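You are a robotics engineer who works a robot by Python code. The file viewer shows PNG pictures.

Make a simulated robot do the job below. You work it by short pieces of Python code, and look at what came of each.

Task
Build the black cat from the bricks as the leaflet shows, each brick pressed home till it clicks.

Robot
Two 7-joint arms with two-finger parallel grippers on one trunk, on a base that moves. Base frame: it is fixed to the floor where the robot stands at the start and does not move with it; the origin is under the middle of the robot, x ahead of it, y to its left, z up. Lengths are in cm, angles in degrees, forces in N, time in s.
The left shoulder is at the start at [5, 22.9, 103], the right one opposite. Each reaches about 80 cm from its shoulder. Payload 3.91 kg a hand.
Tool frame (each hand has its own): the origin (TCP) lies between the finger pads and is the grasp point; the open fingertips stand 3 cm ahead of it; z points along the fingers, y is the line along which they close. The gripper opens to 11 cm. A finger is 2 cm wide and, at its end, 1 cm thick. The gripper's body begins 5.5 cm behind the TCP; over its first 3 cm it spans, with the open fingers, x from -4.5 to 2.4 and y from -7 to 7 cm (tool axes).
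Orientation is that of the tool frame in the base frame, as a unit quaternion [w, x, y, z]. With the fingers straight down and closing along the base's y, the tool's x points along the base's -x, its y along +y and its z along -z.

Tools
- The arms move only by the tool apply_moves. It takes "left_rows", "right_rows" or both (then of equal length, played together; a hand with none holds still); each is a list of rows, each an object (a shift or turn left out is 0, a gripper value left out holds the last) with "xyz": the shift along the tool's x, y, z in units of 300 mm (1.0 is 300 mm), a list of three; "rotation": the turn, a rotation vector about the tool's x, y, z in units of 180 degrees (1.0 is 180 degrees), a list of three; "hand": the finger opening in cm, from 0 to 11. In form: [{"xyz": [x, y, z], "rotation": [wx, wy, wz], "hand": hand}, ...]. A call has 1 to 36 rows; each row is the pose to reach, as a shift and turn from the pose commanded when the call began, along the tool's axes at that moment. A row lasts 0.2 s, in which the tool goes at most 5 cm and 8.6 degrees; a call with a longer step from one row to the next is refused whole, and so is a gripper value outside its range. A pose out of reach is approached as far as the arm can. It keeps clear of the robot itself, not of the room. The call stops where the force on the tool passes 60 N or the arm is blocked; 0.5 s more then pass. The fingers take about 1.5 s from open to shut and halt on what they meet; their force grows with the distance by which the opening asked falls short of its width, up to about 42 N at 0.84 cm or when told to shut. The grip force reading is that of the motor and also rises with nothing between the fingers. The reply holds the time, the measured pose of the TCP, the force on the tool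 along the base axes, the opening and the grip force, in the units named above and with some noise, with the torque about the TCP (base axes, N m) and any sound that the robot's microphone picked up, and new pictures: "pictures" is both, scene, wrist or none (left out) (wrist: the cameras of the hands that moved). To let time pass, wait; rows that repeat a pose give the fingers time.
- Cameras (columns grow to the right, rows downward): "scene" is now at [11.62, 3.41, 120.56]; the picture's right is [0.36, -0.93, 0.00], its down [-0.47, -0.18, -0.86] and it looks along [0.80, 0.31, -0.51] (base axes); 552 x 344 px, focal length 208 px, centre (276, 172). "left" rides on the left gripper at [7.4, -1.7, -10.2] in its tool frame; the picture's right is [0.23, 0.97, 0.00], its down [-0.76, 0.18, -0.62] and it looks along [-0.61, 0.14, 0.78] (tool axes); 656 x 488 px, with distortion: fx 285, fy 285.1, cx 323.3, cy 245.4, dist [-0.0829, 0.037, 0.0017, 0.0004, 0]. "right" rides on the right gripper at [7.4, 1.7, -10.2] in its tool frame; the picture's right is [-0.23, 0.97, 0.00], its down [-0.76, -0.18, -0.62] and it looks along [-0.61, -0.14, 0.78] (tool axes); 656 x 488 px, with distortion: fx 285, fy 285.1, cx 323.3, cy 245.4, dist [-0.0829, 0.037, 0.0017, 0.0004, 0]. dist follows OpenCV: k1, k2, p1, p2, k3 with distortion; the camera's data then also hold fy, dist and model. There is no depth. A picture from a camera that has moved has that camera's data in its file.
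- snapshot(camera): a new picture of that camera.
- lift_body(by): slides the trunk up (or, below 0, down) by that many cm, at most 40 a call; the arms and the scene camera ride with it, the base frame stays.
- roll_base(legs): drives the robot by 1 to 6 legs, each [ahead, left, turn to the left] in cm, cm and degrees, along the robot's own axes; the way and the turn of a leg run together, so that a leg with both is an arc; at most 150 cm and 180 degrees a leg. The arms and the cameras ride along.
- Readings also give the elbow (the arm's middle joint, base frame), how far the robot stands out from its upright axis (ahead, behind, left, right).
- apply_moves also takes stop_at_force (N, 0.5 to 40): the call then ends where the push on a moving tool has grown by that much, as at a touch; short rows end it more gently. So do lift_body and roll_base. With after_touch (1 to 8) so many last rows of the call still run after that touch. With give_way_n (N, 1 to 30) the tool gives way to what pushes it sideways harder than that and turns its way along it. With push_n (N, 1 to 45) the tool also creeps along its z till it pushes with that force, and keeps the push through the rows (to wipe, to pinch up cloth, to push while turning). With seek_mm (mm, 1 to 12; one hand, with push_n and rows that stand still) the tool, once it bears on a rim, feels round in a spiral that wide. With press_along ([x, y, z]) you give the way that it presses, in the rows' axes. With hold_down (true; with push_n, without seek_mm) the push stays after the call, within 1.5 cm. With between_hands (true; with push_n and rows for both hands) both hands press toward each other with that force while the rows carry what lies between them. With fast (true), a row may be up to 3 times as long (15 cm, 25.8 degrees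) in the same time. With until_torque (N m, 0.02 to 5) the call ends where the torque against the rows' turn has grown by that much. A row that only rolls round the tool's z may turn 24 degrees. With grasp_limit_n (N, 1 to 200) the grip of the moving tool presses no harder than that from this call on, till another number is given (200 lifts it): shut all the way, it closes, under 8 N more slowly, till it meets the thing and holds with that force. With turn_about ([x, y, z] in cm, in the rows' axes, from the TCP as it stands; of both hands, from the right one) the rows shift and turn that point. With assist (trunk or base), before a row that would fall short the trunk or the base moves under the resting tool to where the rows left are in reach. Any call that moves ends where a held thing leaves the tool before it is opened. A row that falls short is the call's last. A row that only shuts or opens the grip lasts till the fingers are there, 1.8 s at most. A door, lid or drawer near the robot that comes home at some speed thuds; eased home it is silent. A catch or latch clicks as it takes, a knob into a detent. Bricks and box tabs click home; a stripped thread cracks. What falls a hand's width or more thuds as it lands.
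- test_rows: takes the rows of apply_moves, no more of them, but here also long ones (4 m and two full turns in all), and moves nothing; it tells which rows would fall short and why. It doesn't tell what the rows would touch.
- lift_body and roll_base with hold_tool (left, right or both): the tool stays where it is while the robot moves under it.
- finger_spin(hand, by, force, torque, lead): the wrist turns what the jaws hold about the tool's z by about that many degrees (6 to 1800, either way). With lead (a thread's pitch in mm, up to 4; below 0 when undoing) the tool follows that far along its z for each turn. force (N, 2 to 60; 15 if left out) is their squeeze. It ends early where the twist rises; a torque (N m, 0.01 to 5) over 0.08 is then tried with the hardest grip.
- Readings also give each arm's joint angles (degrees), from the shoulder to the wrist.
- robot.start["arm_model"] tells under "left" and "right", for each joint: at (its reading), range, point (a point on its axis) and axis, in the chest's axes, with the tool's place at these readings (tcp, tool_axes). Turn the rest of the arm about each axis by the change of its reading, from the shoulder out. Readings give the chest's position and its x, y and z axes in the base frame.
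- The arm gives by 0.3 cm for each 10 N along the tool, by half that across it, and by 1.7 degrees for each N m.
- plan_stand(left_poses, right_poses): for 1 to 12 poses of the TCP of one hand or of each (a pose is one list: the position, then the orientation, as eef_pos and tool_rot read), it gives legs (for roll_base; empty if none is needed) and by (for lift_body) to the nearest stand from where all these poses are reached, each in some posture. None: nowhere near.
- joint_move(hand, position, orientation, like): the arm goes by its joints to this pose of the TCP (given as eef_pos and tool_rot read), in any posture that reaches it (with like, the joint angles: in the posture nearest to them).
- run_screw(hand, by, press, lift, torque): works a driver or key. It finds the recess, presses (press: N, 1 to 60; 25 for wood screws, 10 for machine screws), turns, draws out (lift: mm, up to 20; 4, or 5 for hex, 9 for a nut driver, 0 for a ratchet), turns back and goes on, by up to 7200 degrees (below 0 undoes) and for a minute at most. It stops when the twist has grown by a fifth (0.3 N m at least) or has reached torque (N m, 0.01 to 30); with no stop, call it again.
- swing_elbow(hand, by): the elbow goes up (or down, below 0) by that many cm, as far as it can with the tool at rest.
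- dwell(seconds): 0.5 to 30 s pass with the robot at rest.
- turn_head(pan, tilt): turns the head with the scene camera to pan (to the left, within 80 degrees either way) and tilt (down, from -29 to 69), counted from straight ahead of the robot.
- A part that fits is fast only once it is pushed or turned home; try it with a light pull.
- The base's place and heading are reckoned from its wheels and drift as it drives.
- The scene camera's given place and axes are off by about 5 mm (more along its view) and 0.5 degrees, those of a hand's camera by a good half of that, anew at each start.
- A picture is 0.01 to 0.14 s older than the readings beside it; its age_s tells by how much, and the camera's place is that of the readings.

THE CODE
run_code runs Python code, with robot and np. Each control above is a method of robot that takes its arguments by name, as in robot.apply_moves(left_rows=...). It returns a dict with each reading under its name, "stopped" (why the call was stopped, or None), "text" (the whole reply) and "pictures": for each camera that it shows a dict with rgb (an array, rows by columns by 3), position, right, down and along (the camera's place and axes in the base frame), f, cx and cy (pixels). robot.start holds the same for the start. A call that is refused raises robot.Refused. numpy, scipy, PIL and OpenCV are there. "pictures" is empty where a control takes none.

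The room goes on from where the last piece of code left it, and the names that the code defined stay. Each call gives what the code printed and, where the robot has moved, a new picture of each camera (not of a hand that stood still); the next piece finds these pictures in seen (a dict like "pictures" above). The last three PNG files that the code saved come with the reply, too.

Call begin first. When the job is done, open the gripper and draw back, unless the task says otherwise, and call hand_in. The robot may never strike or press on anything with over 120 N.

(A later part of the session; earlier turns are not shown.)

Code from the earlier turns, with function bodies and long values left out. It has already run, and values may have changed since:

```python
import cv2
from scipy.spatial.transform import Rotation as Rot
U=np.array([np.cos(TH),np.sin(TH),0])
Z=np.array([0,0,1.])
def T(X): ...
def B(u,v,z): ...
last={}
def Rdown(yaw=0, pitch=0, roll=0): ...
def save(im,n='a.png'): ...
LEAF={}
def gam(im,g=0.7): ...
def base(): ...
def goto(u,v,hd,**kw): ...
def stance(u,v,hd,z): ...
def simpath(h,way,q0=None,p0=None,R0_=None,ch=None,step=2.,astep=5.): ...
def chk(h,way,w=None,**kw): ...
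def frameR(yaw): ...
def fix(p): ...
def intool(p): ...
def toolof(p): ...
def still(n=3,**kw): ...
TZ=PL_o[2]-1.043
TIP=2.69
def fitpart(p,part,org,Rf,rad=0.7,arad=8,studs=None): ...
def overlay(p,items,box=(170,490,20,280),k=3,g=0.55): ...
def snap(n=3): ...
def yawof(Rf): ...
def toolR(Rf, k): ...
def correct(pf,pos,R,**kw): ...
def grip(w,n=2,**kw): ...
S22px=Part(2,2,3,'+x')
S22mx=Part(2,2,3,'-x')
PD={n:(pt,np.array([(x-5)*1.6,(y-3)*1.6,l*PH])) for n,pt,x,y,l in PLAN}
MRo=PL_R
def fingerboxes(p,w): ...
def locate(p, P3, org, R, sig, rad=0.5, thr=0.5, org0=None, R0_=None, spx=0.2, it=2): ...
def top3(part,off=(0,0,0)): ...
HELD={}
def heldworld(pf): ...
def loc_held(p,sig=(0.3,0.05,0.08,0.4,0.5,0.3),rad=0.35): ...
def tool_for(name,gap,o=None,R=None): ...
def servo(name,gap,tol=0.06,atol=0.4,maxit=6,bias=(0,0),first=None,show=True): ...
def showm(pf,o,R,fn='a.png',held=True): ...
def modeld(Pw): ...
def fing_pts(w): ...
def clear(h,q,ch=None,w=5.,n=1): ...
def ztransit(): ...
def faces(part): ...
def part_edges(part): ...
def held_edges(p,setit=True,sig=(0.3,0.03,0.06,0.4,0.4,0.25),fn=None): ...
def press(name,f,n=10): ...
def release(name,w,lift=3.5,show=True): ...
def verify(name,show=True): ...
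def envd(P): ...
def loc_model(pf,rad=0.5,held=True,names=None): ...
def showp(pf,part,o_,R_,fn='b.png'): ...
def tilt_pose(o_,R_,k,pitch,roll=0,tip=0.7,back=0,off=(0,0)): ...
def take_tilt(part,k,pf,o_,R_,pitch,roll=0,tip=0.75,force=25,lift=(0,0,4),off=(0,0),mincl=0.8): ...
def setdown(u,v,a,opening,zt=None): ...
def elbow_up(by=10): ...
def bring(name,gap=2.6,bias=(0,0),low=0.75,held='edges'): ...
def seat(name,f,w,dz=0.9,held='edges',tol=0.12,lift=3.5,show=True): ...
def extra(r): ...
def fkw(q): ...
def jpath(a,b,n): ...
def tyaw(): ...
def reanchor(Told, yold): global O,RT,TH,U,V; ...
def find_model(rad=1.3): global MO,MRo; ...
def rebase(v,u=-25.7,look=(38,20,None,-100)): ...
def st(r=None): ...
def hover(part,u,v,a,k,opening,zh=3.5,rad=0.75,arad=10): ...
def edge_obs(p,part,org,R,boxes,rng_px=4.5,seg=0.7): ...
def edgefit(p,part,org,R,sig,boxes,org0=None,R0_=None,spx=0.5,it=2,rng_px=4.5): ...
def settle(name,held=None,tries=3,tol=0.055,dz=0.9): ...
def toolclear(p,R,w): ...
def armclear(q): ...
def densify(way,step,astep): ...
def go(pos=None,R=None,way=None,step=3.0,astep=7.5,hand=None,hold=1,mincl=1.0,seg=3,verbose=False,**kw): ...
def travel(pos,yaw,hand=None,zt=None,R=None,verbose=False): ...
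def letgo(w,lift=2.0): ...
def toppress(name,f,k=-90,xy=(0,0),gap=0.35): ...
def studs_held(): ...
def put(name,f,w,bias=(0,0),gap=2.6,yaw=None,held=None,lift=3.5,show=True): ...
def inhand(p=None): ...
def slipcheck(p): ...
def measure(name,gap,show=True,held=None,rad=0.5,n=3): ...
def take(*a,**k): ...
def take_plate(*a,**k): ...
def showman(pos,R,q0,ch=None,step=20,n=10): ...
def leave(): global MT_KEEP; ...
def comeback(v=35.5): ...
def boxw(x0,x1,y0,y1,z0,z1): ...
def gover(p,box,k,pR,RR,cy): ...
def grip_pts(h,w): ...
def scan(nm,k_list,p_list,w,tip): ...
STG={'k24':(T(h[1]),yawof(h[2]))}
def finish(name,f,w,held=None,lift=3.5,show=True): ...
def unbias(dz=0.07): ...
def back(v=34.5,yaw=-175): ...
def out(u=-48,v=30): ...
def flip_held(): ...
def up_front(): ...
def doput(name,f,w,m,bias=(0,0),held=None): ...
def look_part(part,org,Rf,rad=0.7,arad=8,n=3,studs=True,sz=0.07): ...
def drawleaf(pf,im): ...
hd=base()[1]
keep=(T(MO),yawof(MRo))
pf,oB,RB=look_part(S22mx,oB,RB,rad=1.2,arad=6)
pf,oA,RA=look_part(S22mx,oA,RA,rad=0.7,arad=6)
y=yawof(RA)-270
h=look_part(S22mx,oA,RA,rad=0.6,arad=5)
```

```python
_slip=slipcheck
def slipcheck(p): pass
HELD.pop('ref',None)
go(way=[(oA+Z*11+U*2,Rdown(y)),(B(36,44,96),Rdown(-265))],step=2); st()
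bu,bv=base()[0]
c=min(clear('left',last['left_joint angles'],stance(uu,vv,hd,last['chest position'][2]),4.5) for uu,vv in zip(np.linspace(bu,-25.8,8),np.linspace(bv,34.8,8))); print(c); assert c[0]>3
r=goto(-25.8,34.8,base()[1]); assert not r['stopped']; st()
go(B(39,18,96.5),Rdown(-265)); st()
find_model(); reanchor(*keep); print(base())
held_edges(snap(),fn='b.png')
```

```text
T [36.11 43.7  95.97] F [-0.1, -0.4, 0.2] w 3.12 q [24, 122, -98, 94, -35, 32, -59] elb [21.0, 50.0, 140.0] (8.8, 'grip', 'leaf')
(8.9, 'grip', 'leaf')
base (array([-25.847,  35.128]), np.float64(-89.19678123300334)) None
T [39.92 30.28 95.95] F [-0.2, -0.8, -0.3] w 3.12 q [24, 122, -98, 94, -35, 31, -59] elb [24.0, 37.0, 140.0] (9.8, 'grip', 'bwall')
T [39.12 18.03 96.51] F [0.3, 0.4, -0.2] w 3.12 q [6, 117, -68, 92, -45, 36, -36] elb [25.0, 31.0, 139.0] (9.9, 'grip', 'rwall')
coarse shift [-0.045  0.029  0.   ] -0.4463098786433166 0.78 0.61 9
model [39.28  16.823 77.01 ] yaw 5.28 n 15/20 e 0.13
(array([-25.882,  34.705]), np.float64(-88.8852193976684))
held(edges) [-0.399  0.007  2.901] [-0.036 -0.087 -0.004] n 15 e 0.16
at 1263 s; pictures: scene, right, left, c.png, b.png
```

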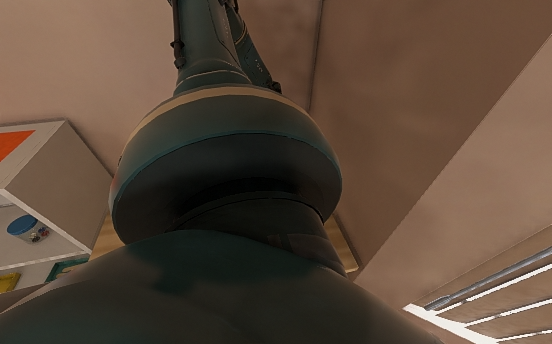

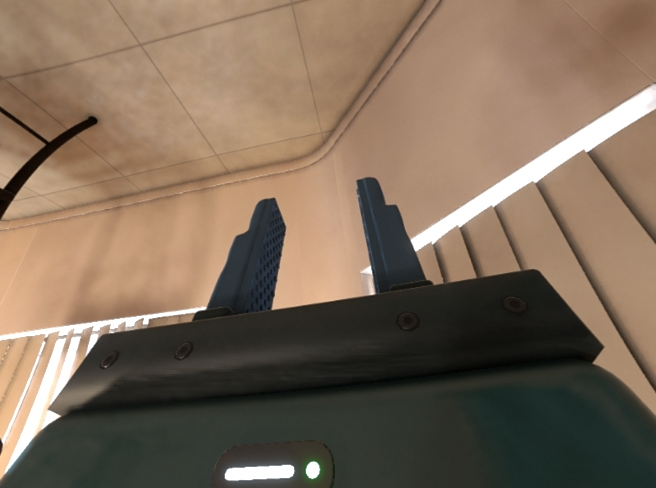

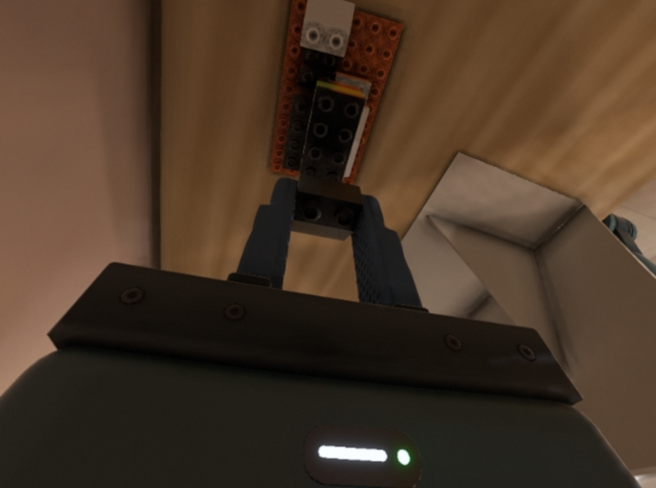

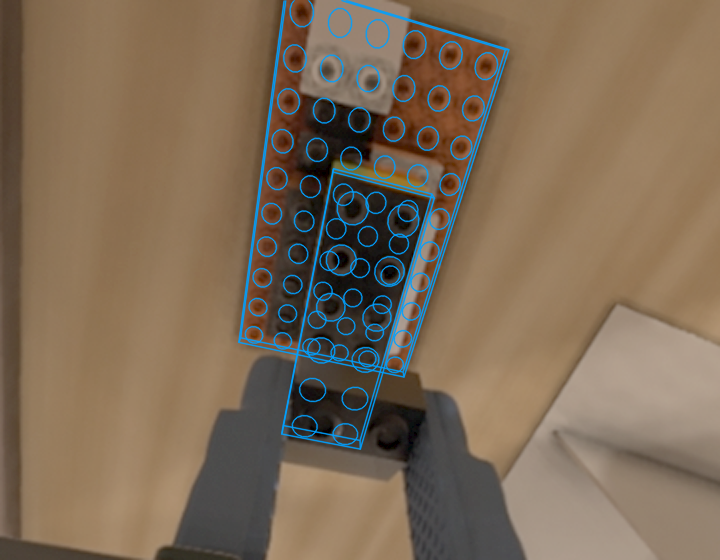

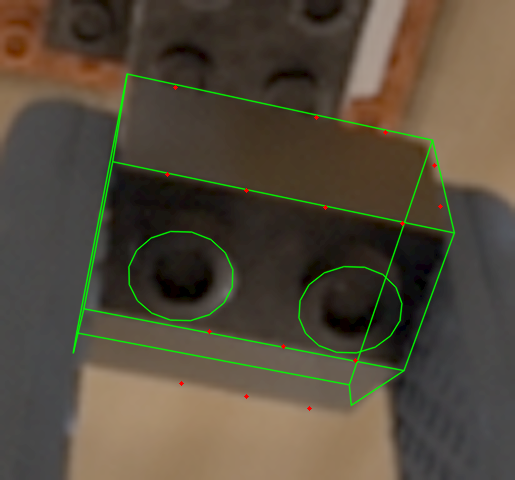

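```python
import os
print([f for f in os.listdir('.') if f.endswith(('png','npy','pkl'))])
for k,v in list(globals().items()):
    if isinstance(v,dict) and 'rgb' in v and 'position' in v: print(k,v['rgb'].shape,T(np.array(v['position'])).round(),np.round(v['along'],2))
    elif isinstance(v,np.ndarray) and v.ndim==3 and v.shape[2]==3 and v.shape[0]>100: print('arr',k,v.shape)
    elif isinstance(v,(list,tuple)) and len(v) and isinstance(v[0],dict) and 'rgb' in v[0]: print('list',k,len(v))
    elif isinstance(v,dict) and len(v) and all(isinstance(a,dict) and 'rgb' in a for a in v.values()): print('dict',k,list(v))
```

```text
['a.png', 'c.png', 'b.png']
dict seen ['scene', 'right', 'left']
arr im (560, 1360, 3)
dict P ['scene', 'right', 'left']
S (344, 552, 3) [-51.  16. 121.] [ 0.8   0.31 -0.5 ]
R0 (488, 656, 3) [-22.   5. 115.] [ 0.61 -0.14 -0.78]
L0 (488, 656, 3) [-19.  42. 111.] [ 0.61  0.14 -0.78]
S1 (344, 552, 3) [-51.  16. 143.] [ 0.73  0.24 -0.64]
L1 (488, 656, 3) [-19.  42. 135.] [ 0.61  0.14 -0.78]
R1 (488, 656, 3) [-22.   5. 139.] [ 0.61 -0.14 -0.78]
LP1 (488, 656, 3) [ -5.  50. 103.] [ 0.93  0.36 -0.02]
dict LEAF [(0, 0), (1, 0), (2, 0), (3.2, 0), (3.5, 1), (3, 1), (2, 1), (1, 1), (0, 1), (0, 2), (1.5, 2), (3.5, 2)]
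list h 3
p (488, 656, 3) [48. 22. 98.] [-0.53 -0.32 -0.79]
list m 5
LB (488, 656, 3) [-34.  84.  92.] [ 0.03 -0.89 -0.45]
LB2 (488, 656, 3) [-17.  71.  99.] [-0.24 -0.97 -0.01]
L2 (488, 656, 3) [-14.  77. 129.] [ 0.56  0.27 -0.78]
S2 (344, 552, 3) [-27.  43. 143.] [ 0.66  0.39 -0.64]
R3 (488, 656, 3) [ 24.  39. 138.] [ 0.62 -0.01 -0.78]
R4 (488, 656, 3) [ 30.  40. 117.] [ 0.62 -0.   -0.78]
LA (488, 656, 3) [ 22.  70. 113.] [ 0.52 -0.85  0.05]
SA (344, 552, 3) [ -6.  37. 145.] [ 0.91 -0.03 -0.42]
Sx (344, 552, 3) [-49.  38. 143.] [-0.24 -0.78 -0.57]
L5 (488, 656, 3) [ 34.  32. 122.] [ 0.27 -0.56 -0.78]
pc (488, 656, 3) [43. 22. 89.] [ 0.35 -0.51 -0.79]
pf (488, 656, 3) [39. 43. 93.] [ 0.27 -0.56 -0.78]
p_low (488, 656, 3) [39. 19. 92.] [ 0.34 -0.52 -0.79]
pi (488, 656, 3) [-56.  12. -10.] [-0.6   0.14  0.79]
at 1263 s; pictures: none, as the robot has not moved
```

```python
ks=[(0,2),(1.5,2),(3.5,2)]
for k,fn in zip(ks,('a.png','b.png','c.png')):
    im=LEAF[k]['rgb']; save(cv2.resize(gam(im,0.8),None,fx=1.7,fy=1.7,interpolation=cv2.INTER_CUBIC),fn)
```

```text
at 1263 s; pictures: a.png, b.png, c.png
```

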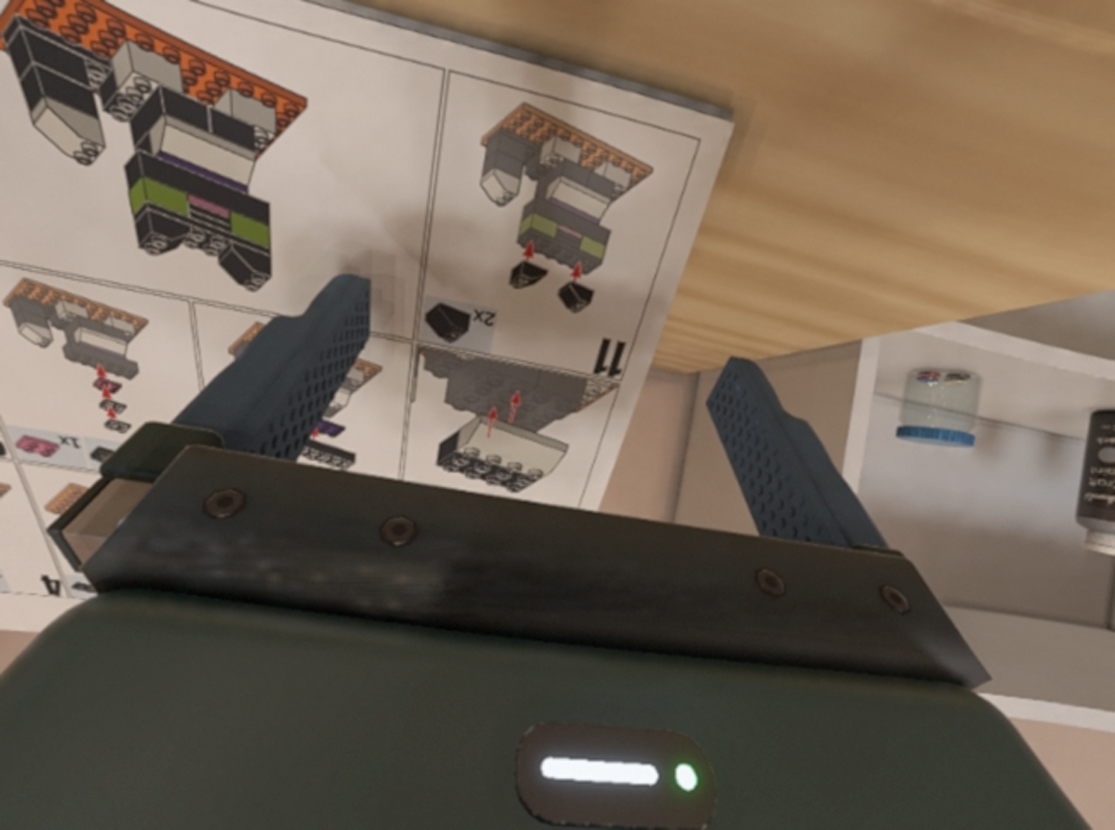

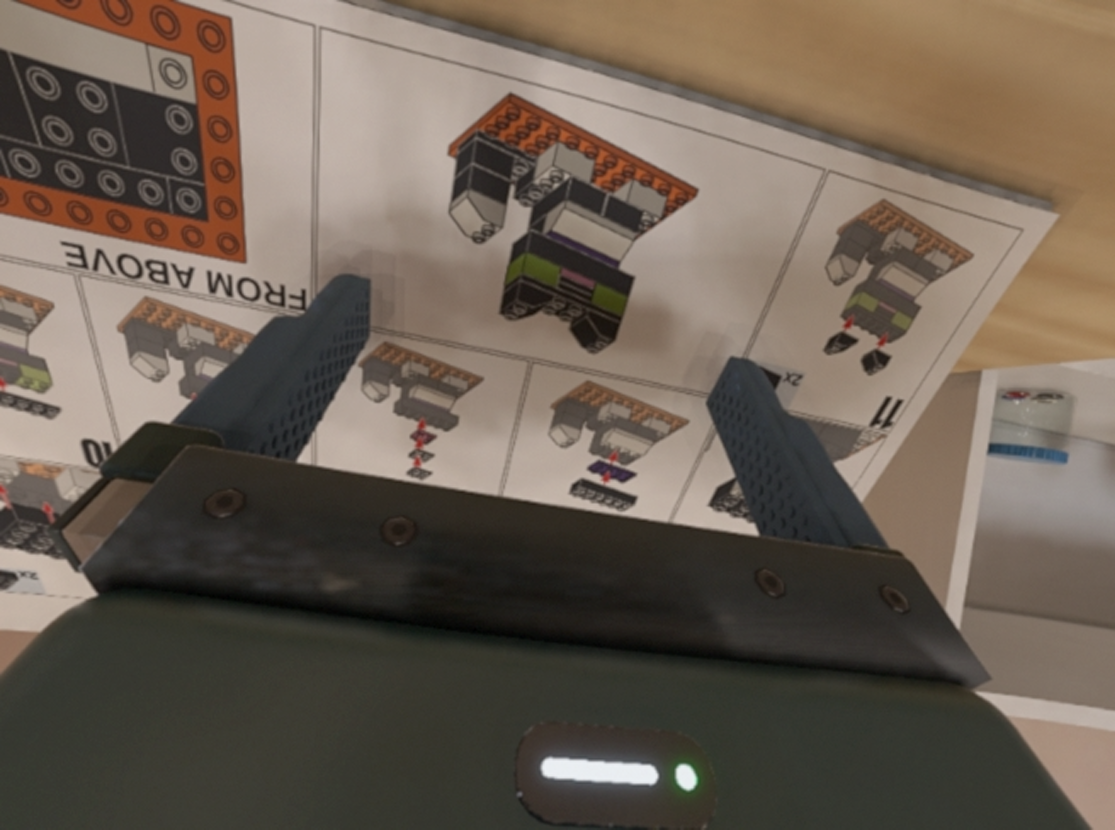

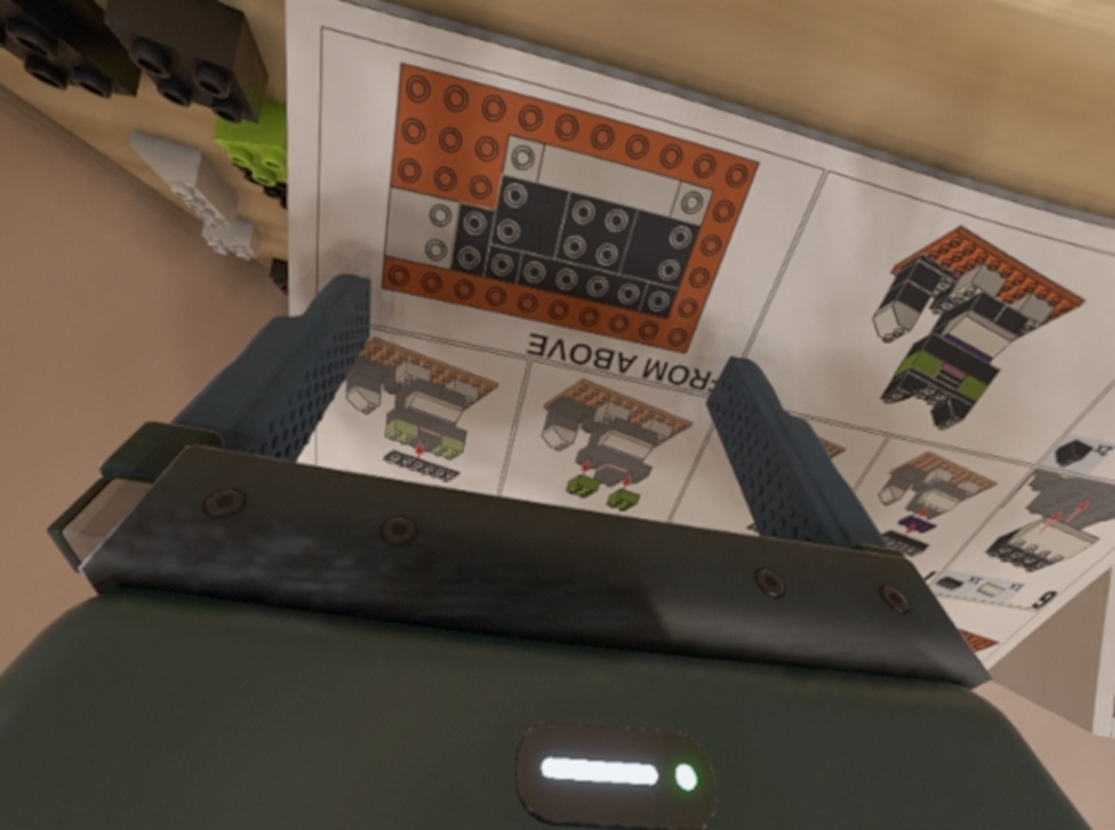

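```python
unbias(0.05)
tp,tR=tool_for('ear2',2.6); print(T(tp),yawof(MRo))
travel(tp,yawof(MRo)-270,R=tR); st()
m=measure('ear2',2.6,show=False,rad=0.7)
m=servo('ear2',0.75,first=m,tol=0.08,maxit=3,show=True)
```

```text
[39.521 14.844 93.272] 5.591904162795409
T [39.71 14.71 93.44] F [-0.1, -0.3, 0.8] w 3.12 q [0, 110, -60, 86, -51, 38, -31] elb [27.0, 30.0, 135.0] (6.7, 'grip', 'rwall')
model [39.233 16.734 76.916] yaw 5.71 n 8/10 e 0.16
  >> ear2 offset [-0.001  0.279  2.699] rot [ 0.1   0.43 -0.24]
model [39.235 16.691 76.971] yaw 5.67 n 8/9 e 0.06
  >> ear2 offset [ 0.056 -0.027  0.801] rot [-0.15 -0.09 -0.14]
at 1266 s; pictures: scene, left, a.png
```

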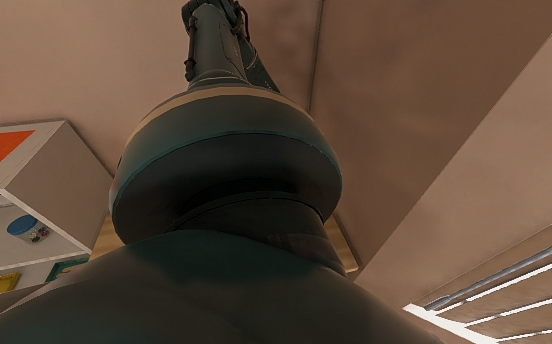

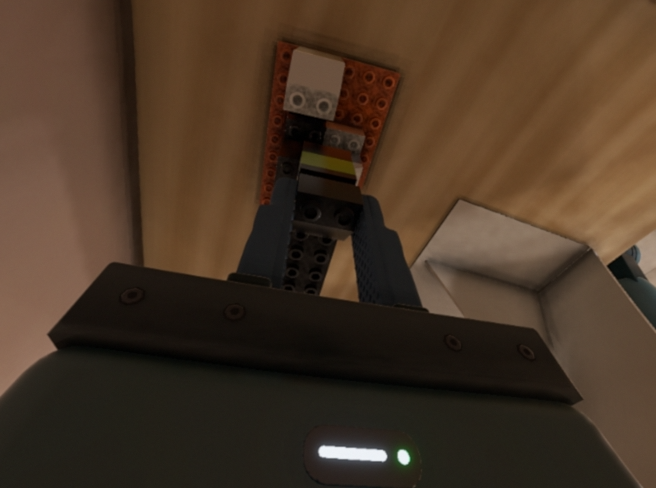

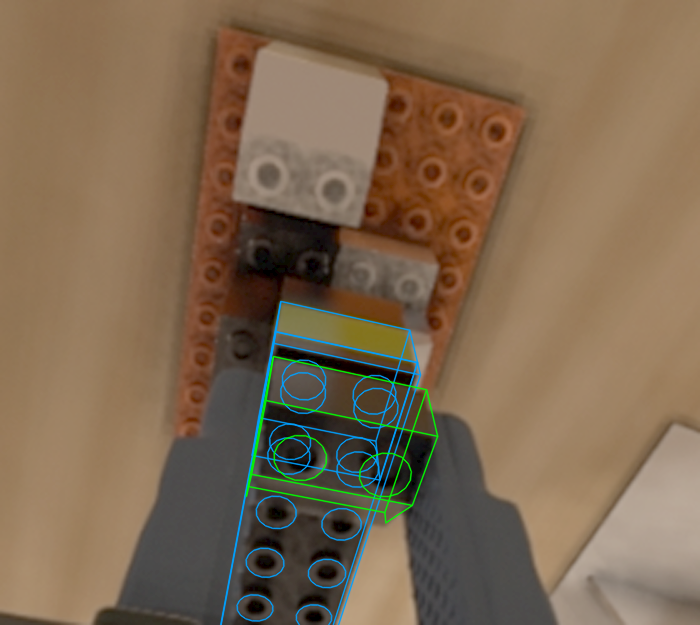

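```python
m=settle('ear2'); d,dr=m[3],m[4]
showm(*m[:3])
if np.abs(d[:2]).max()>0.2 or d[2]>0.6 or np.abs(dr).max()>2: print('NOT ALIGNED')
else: print(finish('ear2',21,4.4))
```

```text
STOPPED stopped in row 5 (left hand): the force on the tool changed by as much as was asked; the commanded pose now lies on the row's line, as far along as the tool got
model [39.236 16.725 76.894] yaw 5.75 n 8/9 e 0.13
  >> ear2 offset [ 0.034 -0.081  0.474] rot [ 0.18  0.01 -0.16]
STOPPED stopped in row 4 (left hand): the force on the tool changed by as much as was asked; the commanded pose now lies on the row's line, as far along as the tool got
model [39.343 16.851 76.914] yaw 5.51 n 8/9 e 0.12
  >> ear2 offset [0.056 0.014 0.418] rot [ 0.11 -0.04  0.09]
STOPPED stopped in row 4 (left hand): the force on the tool changed by as much as was asked; the commanded pose now lies on the row's line, as far along as the tool got
model [39.301 16.777 76.946] yaw 5.27 n 8/10 e 0.10
  >> ear2 offset [0.058 0.03  0.441] rot [ 0.1  -0.04  0.24]
T [39.39 14.78 91.1 ] F [-0.3, 0.3, 3.5] w 3.12 q [-1, 106, -59, 85, -53, 36, -30] elb [27.0, 30.0, 133.0] (6.8, 'grip', 'rwall')
T [39.31 14.74 90.89] F [-0.7, 1.6, 20.8] w 3.12 q [-2, 106, -58, 84, -53, 36, -29] elb [28.0, 29.0, 133.0] (6.7, 'grip', 'rwall')
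  * ['heard: click']
model [39.183 16.748 76.913] yaw 5.36 n 9/10 e 0.14
  >> ear2 offset [0.073 0.036 0.095] rot [ 0.28 -0.08  0.18]
unload [0.01, 0.03, 3.31] [0.0, 0.8, 1.5] None
T [39.49 14.85 94.22] F [-0.2, -0.2, -0.5] w 4.4 q [1, 111, -61, 88, -50, 38, -31] elb [27.0, 30.0, 136.0] (6.8, 'grip', 'rwall')
model [39.193 16.825 76.847] yaw 5.38 n 13/16 e 0.11
  verify ear2 [-0.01   0.025 -0.017] [-0.377  0.42   0.077] 18 0.14
True
at 1282 s; pictures: scene, left, a.png
```

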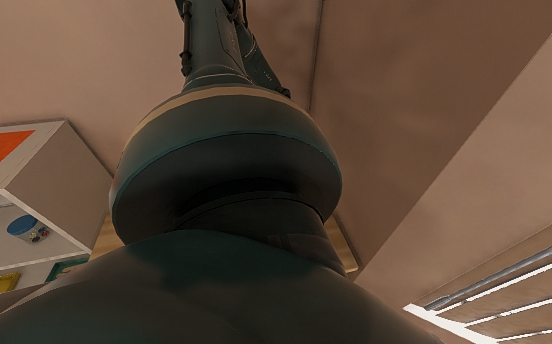

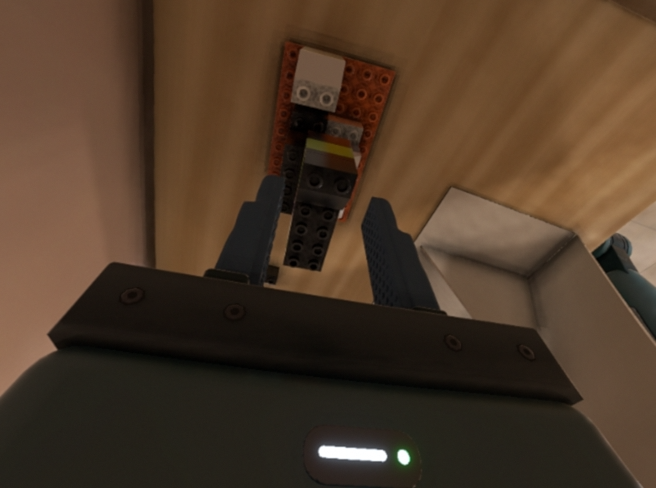

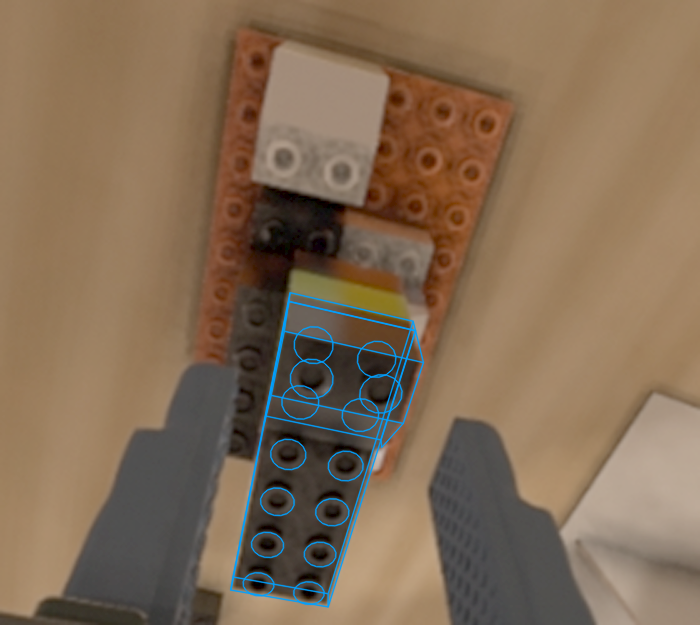

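```python
go(way=[(B(39.5,15,97),Rdown(-265)),(B(40,30,97),Rdown(-180)),(B(41,36,92),Rdown(-90))]); st()
go(B(40.9,36,TZ+TIP+3.8),Rdown(-90),step=1.5); st()
h=look_part(S22px,B(40.9,36,TZ),frameR(180),rad=0.7,arad=5); showp(h[0],S22px,h[1],h[2],'a.png')
print(yawof(h[2]))
```

```text
T [41.09 36.03 92.05] F [0.3, -0.8, 0.5] w 4.4 q [-6, 113, -96, 87, 24, 28, 64] elb [26.0, 30.0, 137.0] (9.2, 'grip', 'bwall')
T [40.84 36.18 82.84] F [-0.2, -1.0, -0.3] w 4.4 q [-4, 97, -96, 76, 26, 24, 64] elb [28.0, 31.0, 128.0] (8.3, 'grip', 'model')
part [40.57 35.69 76.3 ] 178.8 ncc 0.54 | edges [40.56 35.73 76.28] 179.7 21 0.25
179.70167551260087
at 1294 s; pictures: scene, left, a.png
```

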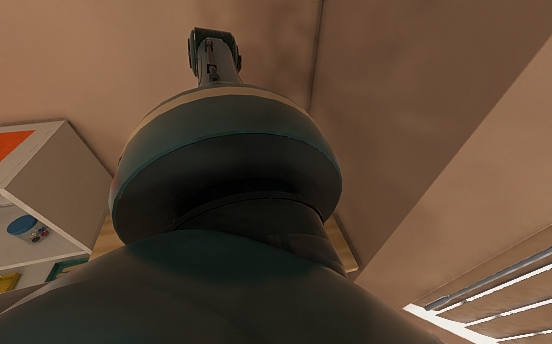

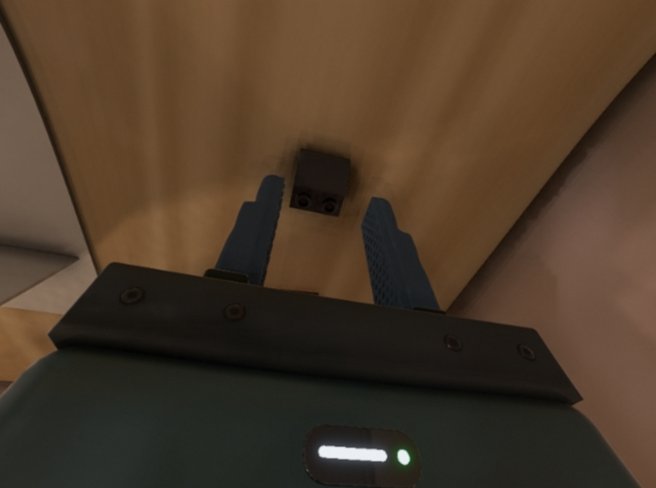

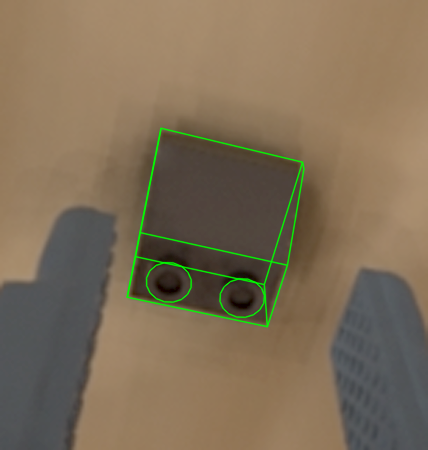

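```python
take(S22px,-270,*h,tip=0.3,studs=True,off=(-0.1,0)); print(HELD['o'],last['left_gripper_width'])
tp,tR=tool_for('ear1',2.6); print(T(tp),yawof(MRo))
travel(tp,yawof(MRo)-270,R=tR); st()
m=measure('ear1',2.6,show=False,rad=0.7)
m=servo('ear1',0.75,first=m,tol=0.08,maxit=3,show=True)
```

```text
((7.8, 'grip', 'model'), np.float64(0.0), 51, array([ -4.,  92., -96.,  71.,  25.,  23.,  65.]))
corr [-0.22  -0.486 -3.123] [-0.192 -0.239 -0.6  ]
part [40.75 35.74 76.3 ] 179.7 ncc 0.52 | edges [40.7  35.75 76.28] 179.6 17 0.3
corr [-0.06   0.24  -0.341] [ 0.235  0.298 -0.319]
T [40.69 35.85 79.43] F [-0.2, 0.2, 0.2] w 4.4 q [-4, 92, -95, 71, 25, 23, 65] elb [28.0, 31.0, 126.0] (7.9, 'grip', 'model')
part [40.79 35.59 76.3 ] -178.7 ncc 0.54 | edges [40.8  35.64 76.3 ] 180.0 17 0.17
in tool [-0.062  0.141  3.233] [ 0.129 -0.158 -0.391]
held(edges) [-0.043  0.019  3.232] [ 0.007  0.001 -0.008] n 11 e 0.09
T [40.74 35.63 83.31] F [0.9, 0.5, -0.2] w 3.12 q [-5, 99, -95, 77, 25, 23, 65] elb [28.0, 31.0, 129.0] (7.8, 'grip', 'model')
held(edges) [-0.055  0.022  3.234] [ 0.005 -0.003 -0.001] n 11 e 0.04
[-0.055  0.022  3.234] 3.12
[38.773 21.56  93.653] 5.384836208064561
T [38.64 21.52 93.69] F [0.1, -0.1, 0.8] w 3.09 q [12, 115, -79, 94, -45, 31, -40] elb [26.0, 32.0, 138.0] (9.3, 'grip', 'model')
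model [39.141 16.81  76.966] yaw 5.59 n 8/11 e 0.34
  >> ear1 offset [ 0.024 -0.037  2.654] rot [-0.23 -0.15  0.09]
STOPPED stopped in row 5 (left hand): the force on the tool changed by as much as was asked; the commanded pose now lies on the row's line, as far along as the tool got
at 1312 s; pictures: scene, left, b.png, a.png
```

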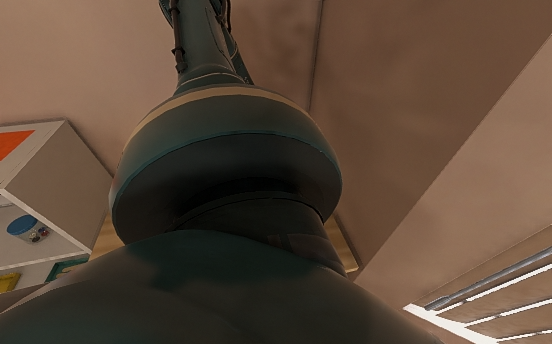

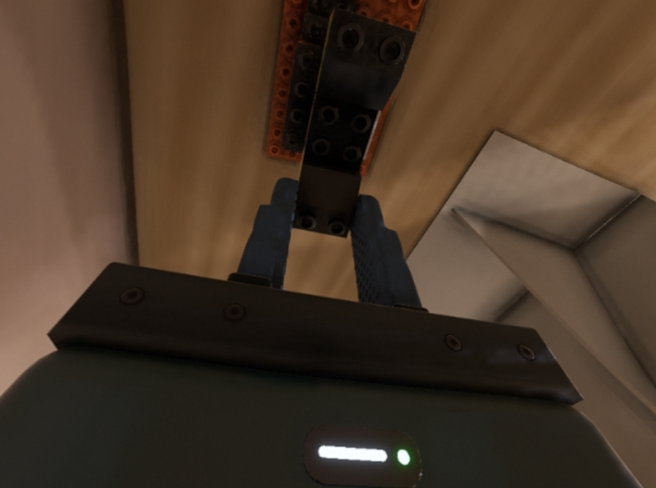

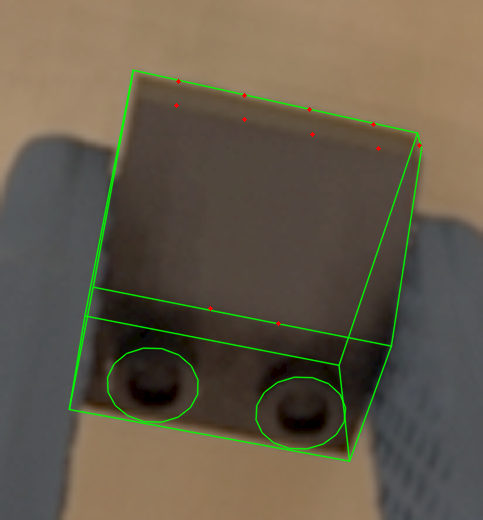

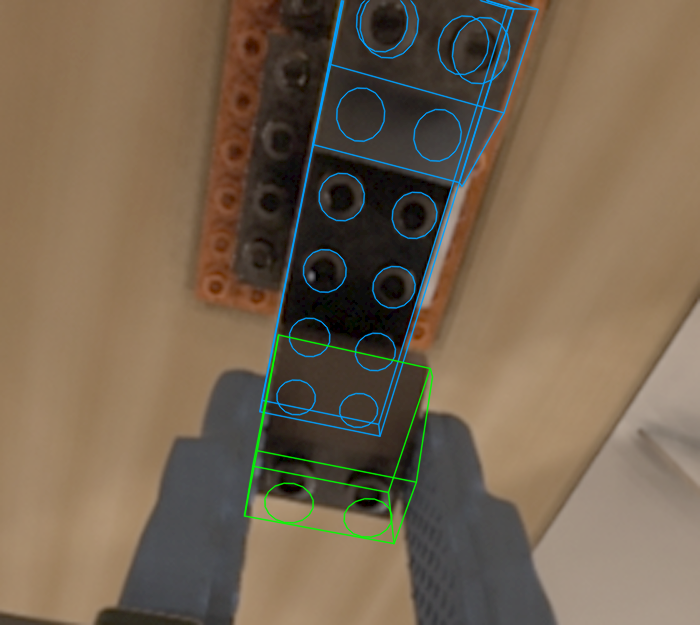

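```python
st(); print(last['left_grasp_force'])
p=snap(4); pi=intool(p); pf=fix(p)
o,R=loc_model(pf)
save(cv2.resize(gam(p['rgb'],0.5)[120:270,260:400],None,fx=5,fy=5,interpolation=cv2.INTER_CUBIC),'a.png')
fb=fingerboxes(pi,last['left_gripper_width']-0.2); res=[]
for dz in (0,0.3,0.6,0.9):
  for dx in (-0.3,0,0.3):
    for ry in (-8,0,8):
        o0=HELD['o']+[dx,0,dz]; R0_=Rot.from_euler('y',ry,degrees=True)*HELD['R']
        o2,R2,n,e,ob=edgefit(pi,S22px,o0,R0_,[0.5,0.03,0.5,0.4,8,0.3],fb)
        res.append((n,round(e,2),o2.round(2),np.degrees((R2*HELD['R'].inv()).as_rotvec()).round(1)))
res.sort(key=lambda a:(-a[0],a[1]))
for a in res[:10]: print(a)
```

```text
T [38.8  21.66 92.02] F [0.2, -0.2, 1.0] w 3.09 q [11, 113, -80, 92, -45, 30, -40] elb [26.0, 32.0, 137.0] (7.7, 'grip', 'model')
18.9
model [39.198 16.813 76.921] yaw 5.62 n 8/11 e 0.23
(12, 0.09, array([-0.04,  0.03,  4.04]), array([0. , 2.9, 0. ]))
(10, 0.03, array([-0.23,  0.02,  4.2 ]), array([ 0. , -2.3,  0. ]))
(10, 0.06, array([-0.2 ,  0.02,  4.18]), array([ 0. , -1.6,  0. ]))
(10, 0.07, array([-0.06,  0.02,  4.06]), array([ 0. ,  2.2, -0. ]))
(9, 0.06, array([-0.04,  0.02,  3.84]), array([-0. , -0.7, -0. ]))
(9, 0.07, array([-0.06,  0.02,  3.87]), array([-0. , -0.7,  0. ]))
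(9, 0.09, array([-0.07,  0.02,  3.68]), array([-0., -5.,  0.]))
(9, 0.11, array([-0.05,  0.02,  3.54]), array([-0. , -7.5, -0. ]))
(9, 0.15, array([-0.1 ,  0.03,  3.81]), array([-0. , -3.8,  0. ]))
(8, 0.03, array([-0.01,  0.02,  4.14]), array([ 0. ,  6.2, -0. ]))
at 1312 s; pictures: a.png
```

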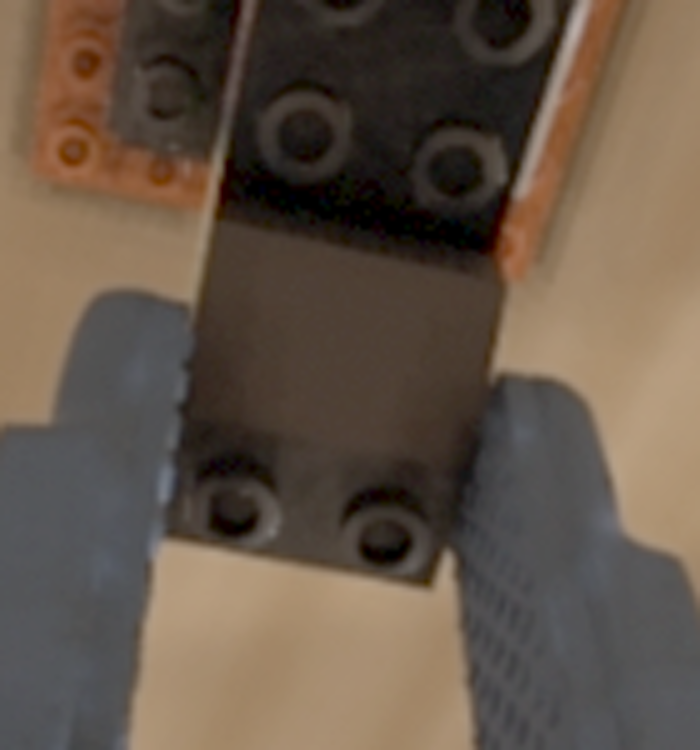

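```python
seat=o+R.apply(PD['ear1'][1]); t_,Rt=toolof(pf); print('seat in tool',Rt.inv().apply(seat-t_))
fbw=fingerboxes(pf,last['left_gripper_width']-0.2)
for g in (0.0,0.2,0.4):
    o2,R2,n,e,ob=edgefit(pf,S22px,seat+Z*g,R,[0.4,0.1,0.3,0.4,3,0.5],fbw,it=3)
    print(g,R.inv().apply(o2-seat),np.degrees((R.inv()*R2).as_rotvec()),n,round(e,2))
for g in (0.0,0.2,0.4):
    o3,R3_,sc=fitpart(pf,S22px,seat+Z*g,R,0.5,2); print('studs at gap',g,R.inv().apply(o3-seat),sc)
def ov(items,fn):
    save(overlay(pf,items,(270,390,140,255),k=6),fn)
ov([(S22px,seat+Z*0.3,R,(0,255,0))],'a.png'); ov([(S22px,o2,R2,(0,255,0))],'b.png')
```

```text
seat in tool [-0.002  0.041  4.173]
0.0 [-0.167  0.     0.01 ] [-0.001  0.263 -0.003] 10 0.02
0.2 [-0.135 -0.03   0.049] [ 0.    -0.347 -0.027] 11 0.07
0.4 [-0.13   0.001  0.059] [ 0.005 -0.389  0.008] 10 0.09
studs at gap 0.0 [-0.216 -0.034  0.   ] [0.489 0.463]
studs at gap 0.2 [-0.091  0.016  0.2  ] [0.488 0.475]
studs at gap 0.4 [0.034 0.042 0.4  ] [0.484 0.478]
at 1312 s; pictures: a.png, b.png
```

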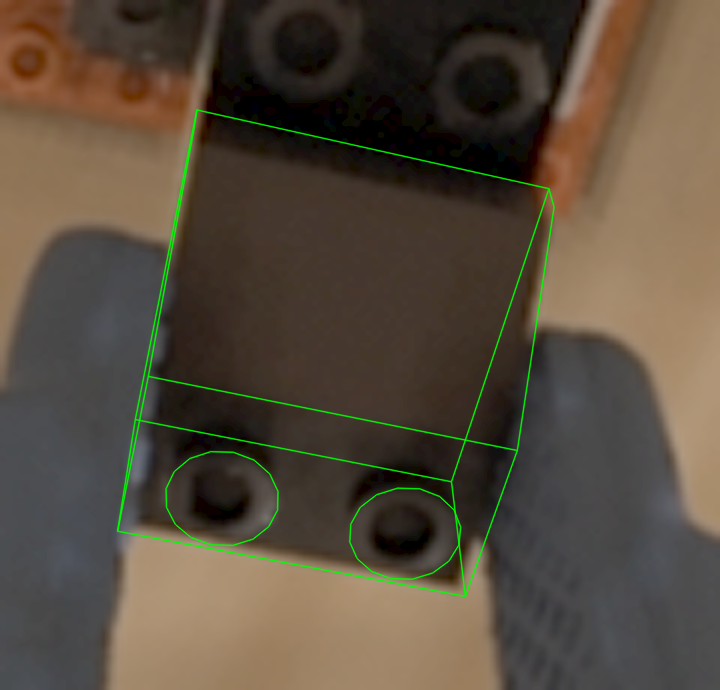

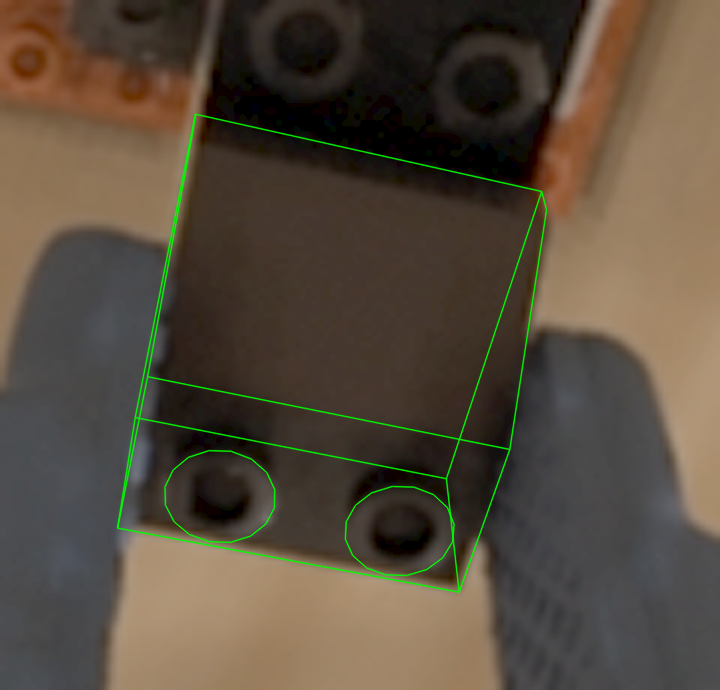

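```python
r=still(5,push_n=2.5); extra(r); st(); print(r['left_mean force'])
r=grip(4.2,2); extra(r); st(); HELD.clear()
pf=fix(snap(4)); o,R=loc_model(pf,held=False); seat=o+R.apply(PD['ear1'][1]); t_,Rt=toolof(pf); print('seat in tool',Rt.inv().apply(seat-t_))
fbw=fingerboxes(pf,last['left_gripper_width']-0.2)
for g in (0.2,0.4):
    o2,R2,n,e,ob=edgefit(pf,S22px,seat+Z*g,R,[0.4,0.2,0.1,1,3,2],fbw,it=3)
    print(g,R.inv().apply(o2-seat),np.degrees((R.inv()*R2).as_rotvec()),n,round(e,2))
    o3,R3_,sc=fitpart(pf,S22px,seat+Z*g,R,0.5,2); print('studs at gap',g,R.inv().apply(o3-seat),sc)
ov([(S22px,seat+Z*0.3,R,(0,255,0))],'a.png')
```

```text
T [38.79 21.67 92.02] F [-0.7, 0.7, 1.8] w 3.09 q [11, 113, -80, 92, -45, 30, -40] elb [26.0, 32.0, 137.0] (7.8, 'grip', 'model')
[0.05, -0.06, 2.21]
T [38.67 21.72 91.95] F [0.0, -0.2, 0.2] w 4.19 q [11, 112, -80, 92, -45, 29, -40] elb [26.0, 32.0, 136.0] (7.7, 'grip', 'model')
model [39.184 16.906 76.922] yaw 5.55 n 8/15 e 0.19
seat in tool [-0.001  0.037  4.059]
0.2 [-0.077 -0.001  0.136] [-0.002 -1.064 -0.147] 19 0.22
studs at gap 0.2 [-0.091  0.016  0.2  ] [0.487 0.457]
0.4 [0.023 0.043 0.29 ] [ 0.036 -2.104  0.043] 20 0.51
studs at gap 0.4 [0.034 0.042 0.4  ] [0.496 0.462]
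at 1314 s; pictures: scene, left, a.png
```

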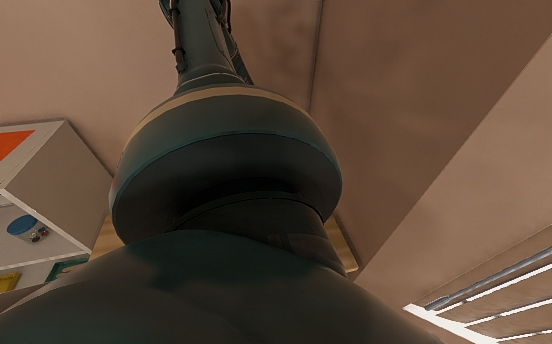

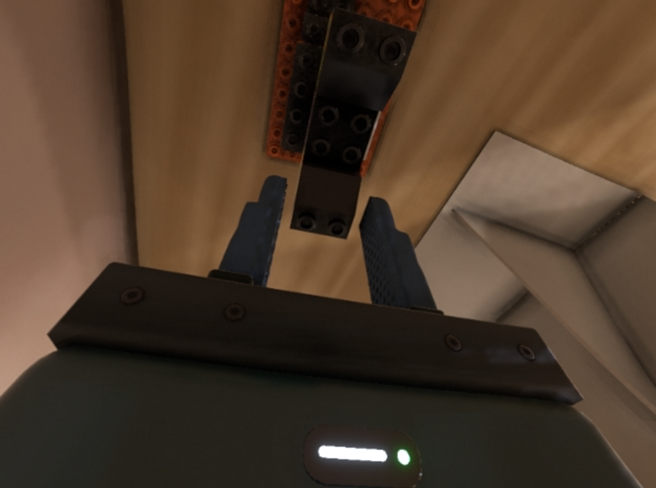

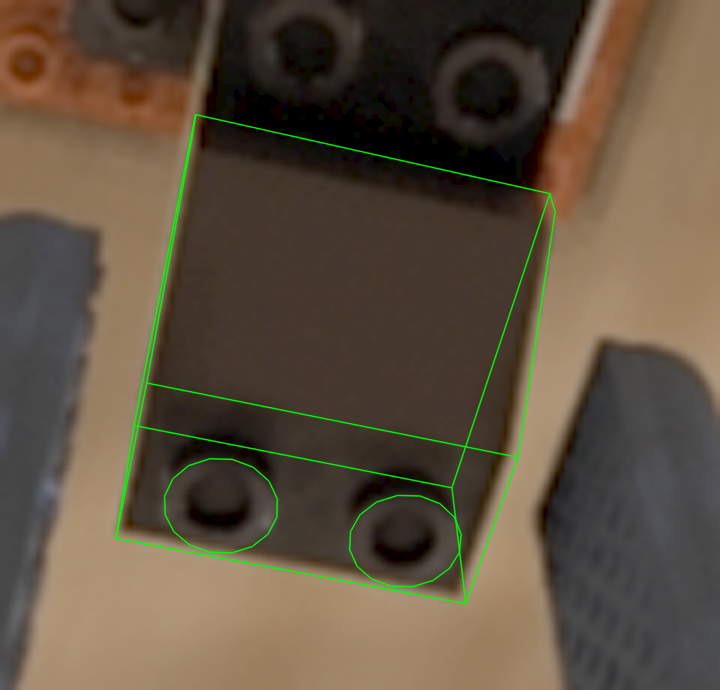

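```python
correct(pf,seat+R.apply([-0.15,0,0])+Z*(0.3+0.27+TIP),toolR(R,-270),step=0.3,hold=2,stop_at_force=3); st()
pf=fix(snap(3)); o,R=loc_model(pf,held=False); seat=o+R.apply(PD['ear1'][1]); t_,Rt=toolof(pf); s_t=Rt.inv().apply(seat+Z*0.3-t_); print('part in tool',s_t,np.degrees((toolR(R,-270)*Rt.inv()).as_rotvec()))
assert abs(s_t[1])<0.2 and 2.8<s_t[2]<3.2
r=grip(0,2,grasp_limit_n=20); extra(r); st()
Ho=s_t.copy(); Ho[1]=0.02; HR=Rdown(-270).inv()*frameR(0)
HELD.clear(); HELD.update(part=S22px,o=Ho,R=HR,o0=Ho.copy(),R0=HR,k=-270)
r=still(4,push_n=3); extra(r)
m=measure('ear1',0,show=True)
```

```text
corr [-0.056  0.124 -0.799] [ 0.32   0.001 -0.055]
T [38.69 21.83 91.13] F [-0.4, 0.7, 0.1] w 4.19 q [10, 111, -79, 92, -46, 29, -39] elb [27.0, 32.0, 136.0] (7.0, 'grip', 'model')
model [39.24  16.837 77.023] yaw 5.57 n 8/15 e 0.36
part in tool [0.183 0.128 3.042] [-0.137 -0.047  0.006]
T [38.7  21.84 91.13] F [0.1, 0.4, -0.2] w 3.11 q [10, 111, -79, 92, -46, 29, -39] elb [27.0, 32.0, 136.0] (7.0, 'grip', 'model')
model [39.279 16.833 77.057] yaw 5.34 n 8/11 e 0.31
  >> ear1 offset [-0.007  0.04   0.265] rot [-0.16  0.09  0.22]
at 1317 s; pictures: scene, left, a.png
```

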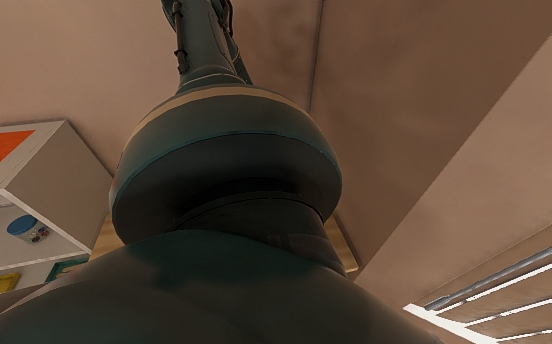

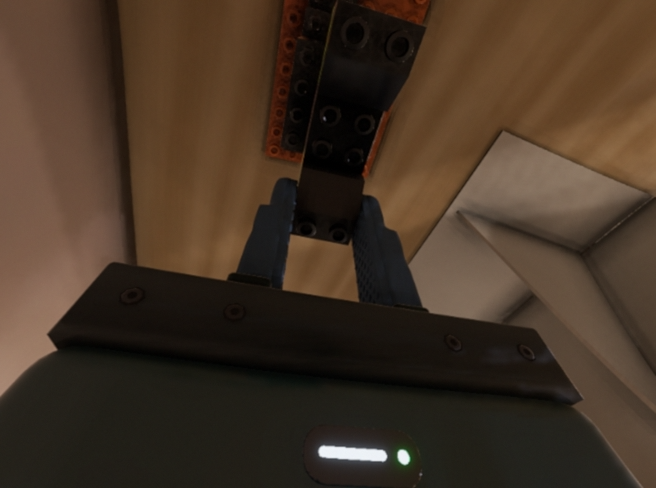

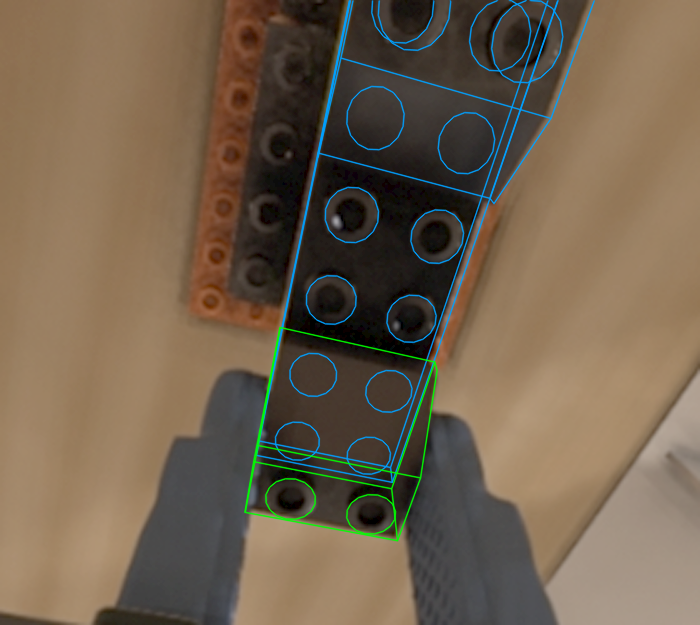

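```python
print(finish('ear1',21,4.6))
```

```text
T [38.75 21.81 90.85] F [-2.7, 2.4, 20.8] w 3.11 q [10, 110, -79, 91, -46, 29, -39] elb [27.0, 32.0, 135.0] (6.7, 'grip', 'model')
  * ['heard: click']
model [39.221 16.795 76.943] yaw 5.48 n 9/11 e 0.23
  >> ear1 offset [-0.009  0.044 -0.019] rot [0.01 0.09 0.19]
unload [-0.31, 0.07, 3.46] [0.9, 0.3, 0.7] None
T [38.63 21.87 94.34] F [-0.2, 0.1, 0.7] w 4.59 q [11, 116, -79, 95, -45, 31, -40] elb [25.0, 33.0, 138.0] (10.0, 'grip', 'model')
model [39.316 16.855 76.918] yaw 5.49 n 8/11 e 0.43
  verify ear1 [-0.025  0.022 -0.058] [-0.554 -0.575 -0.008] 16 0.22
True
at 1325 s; pictures: scene, left, a.png
```

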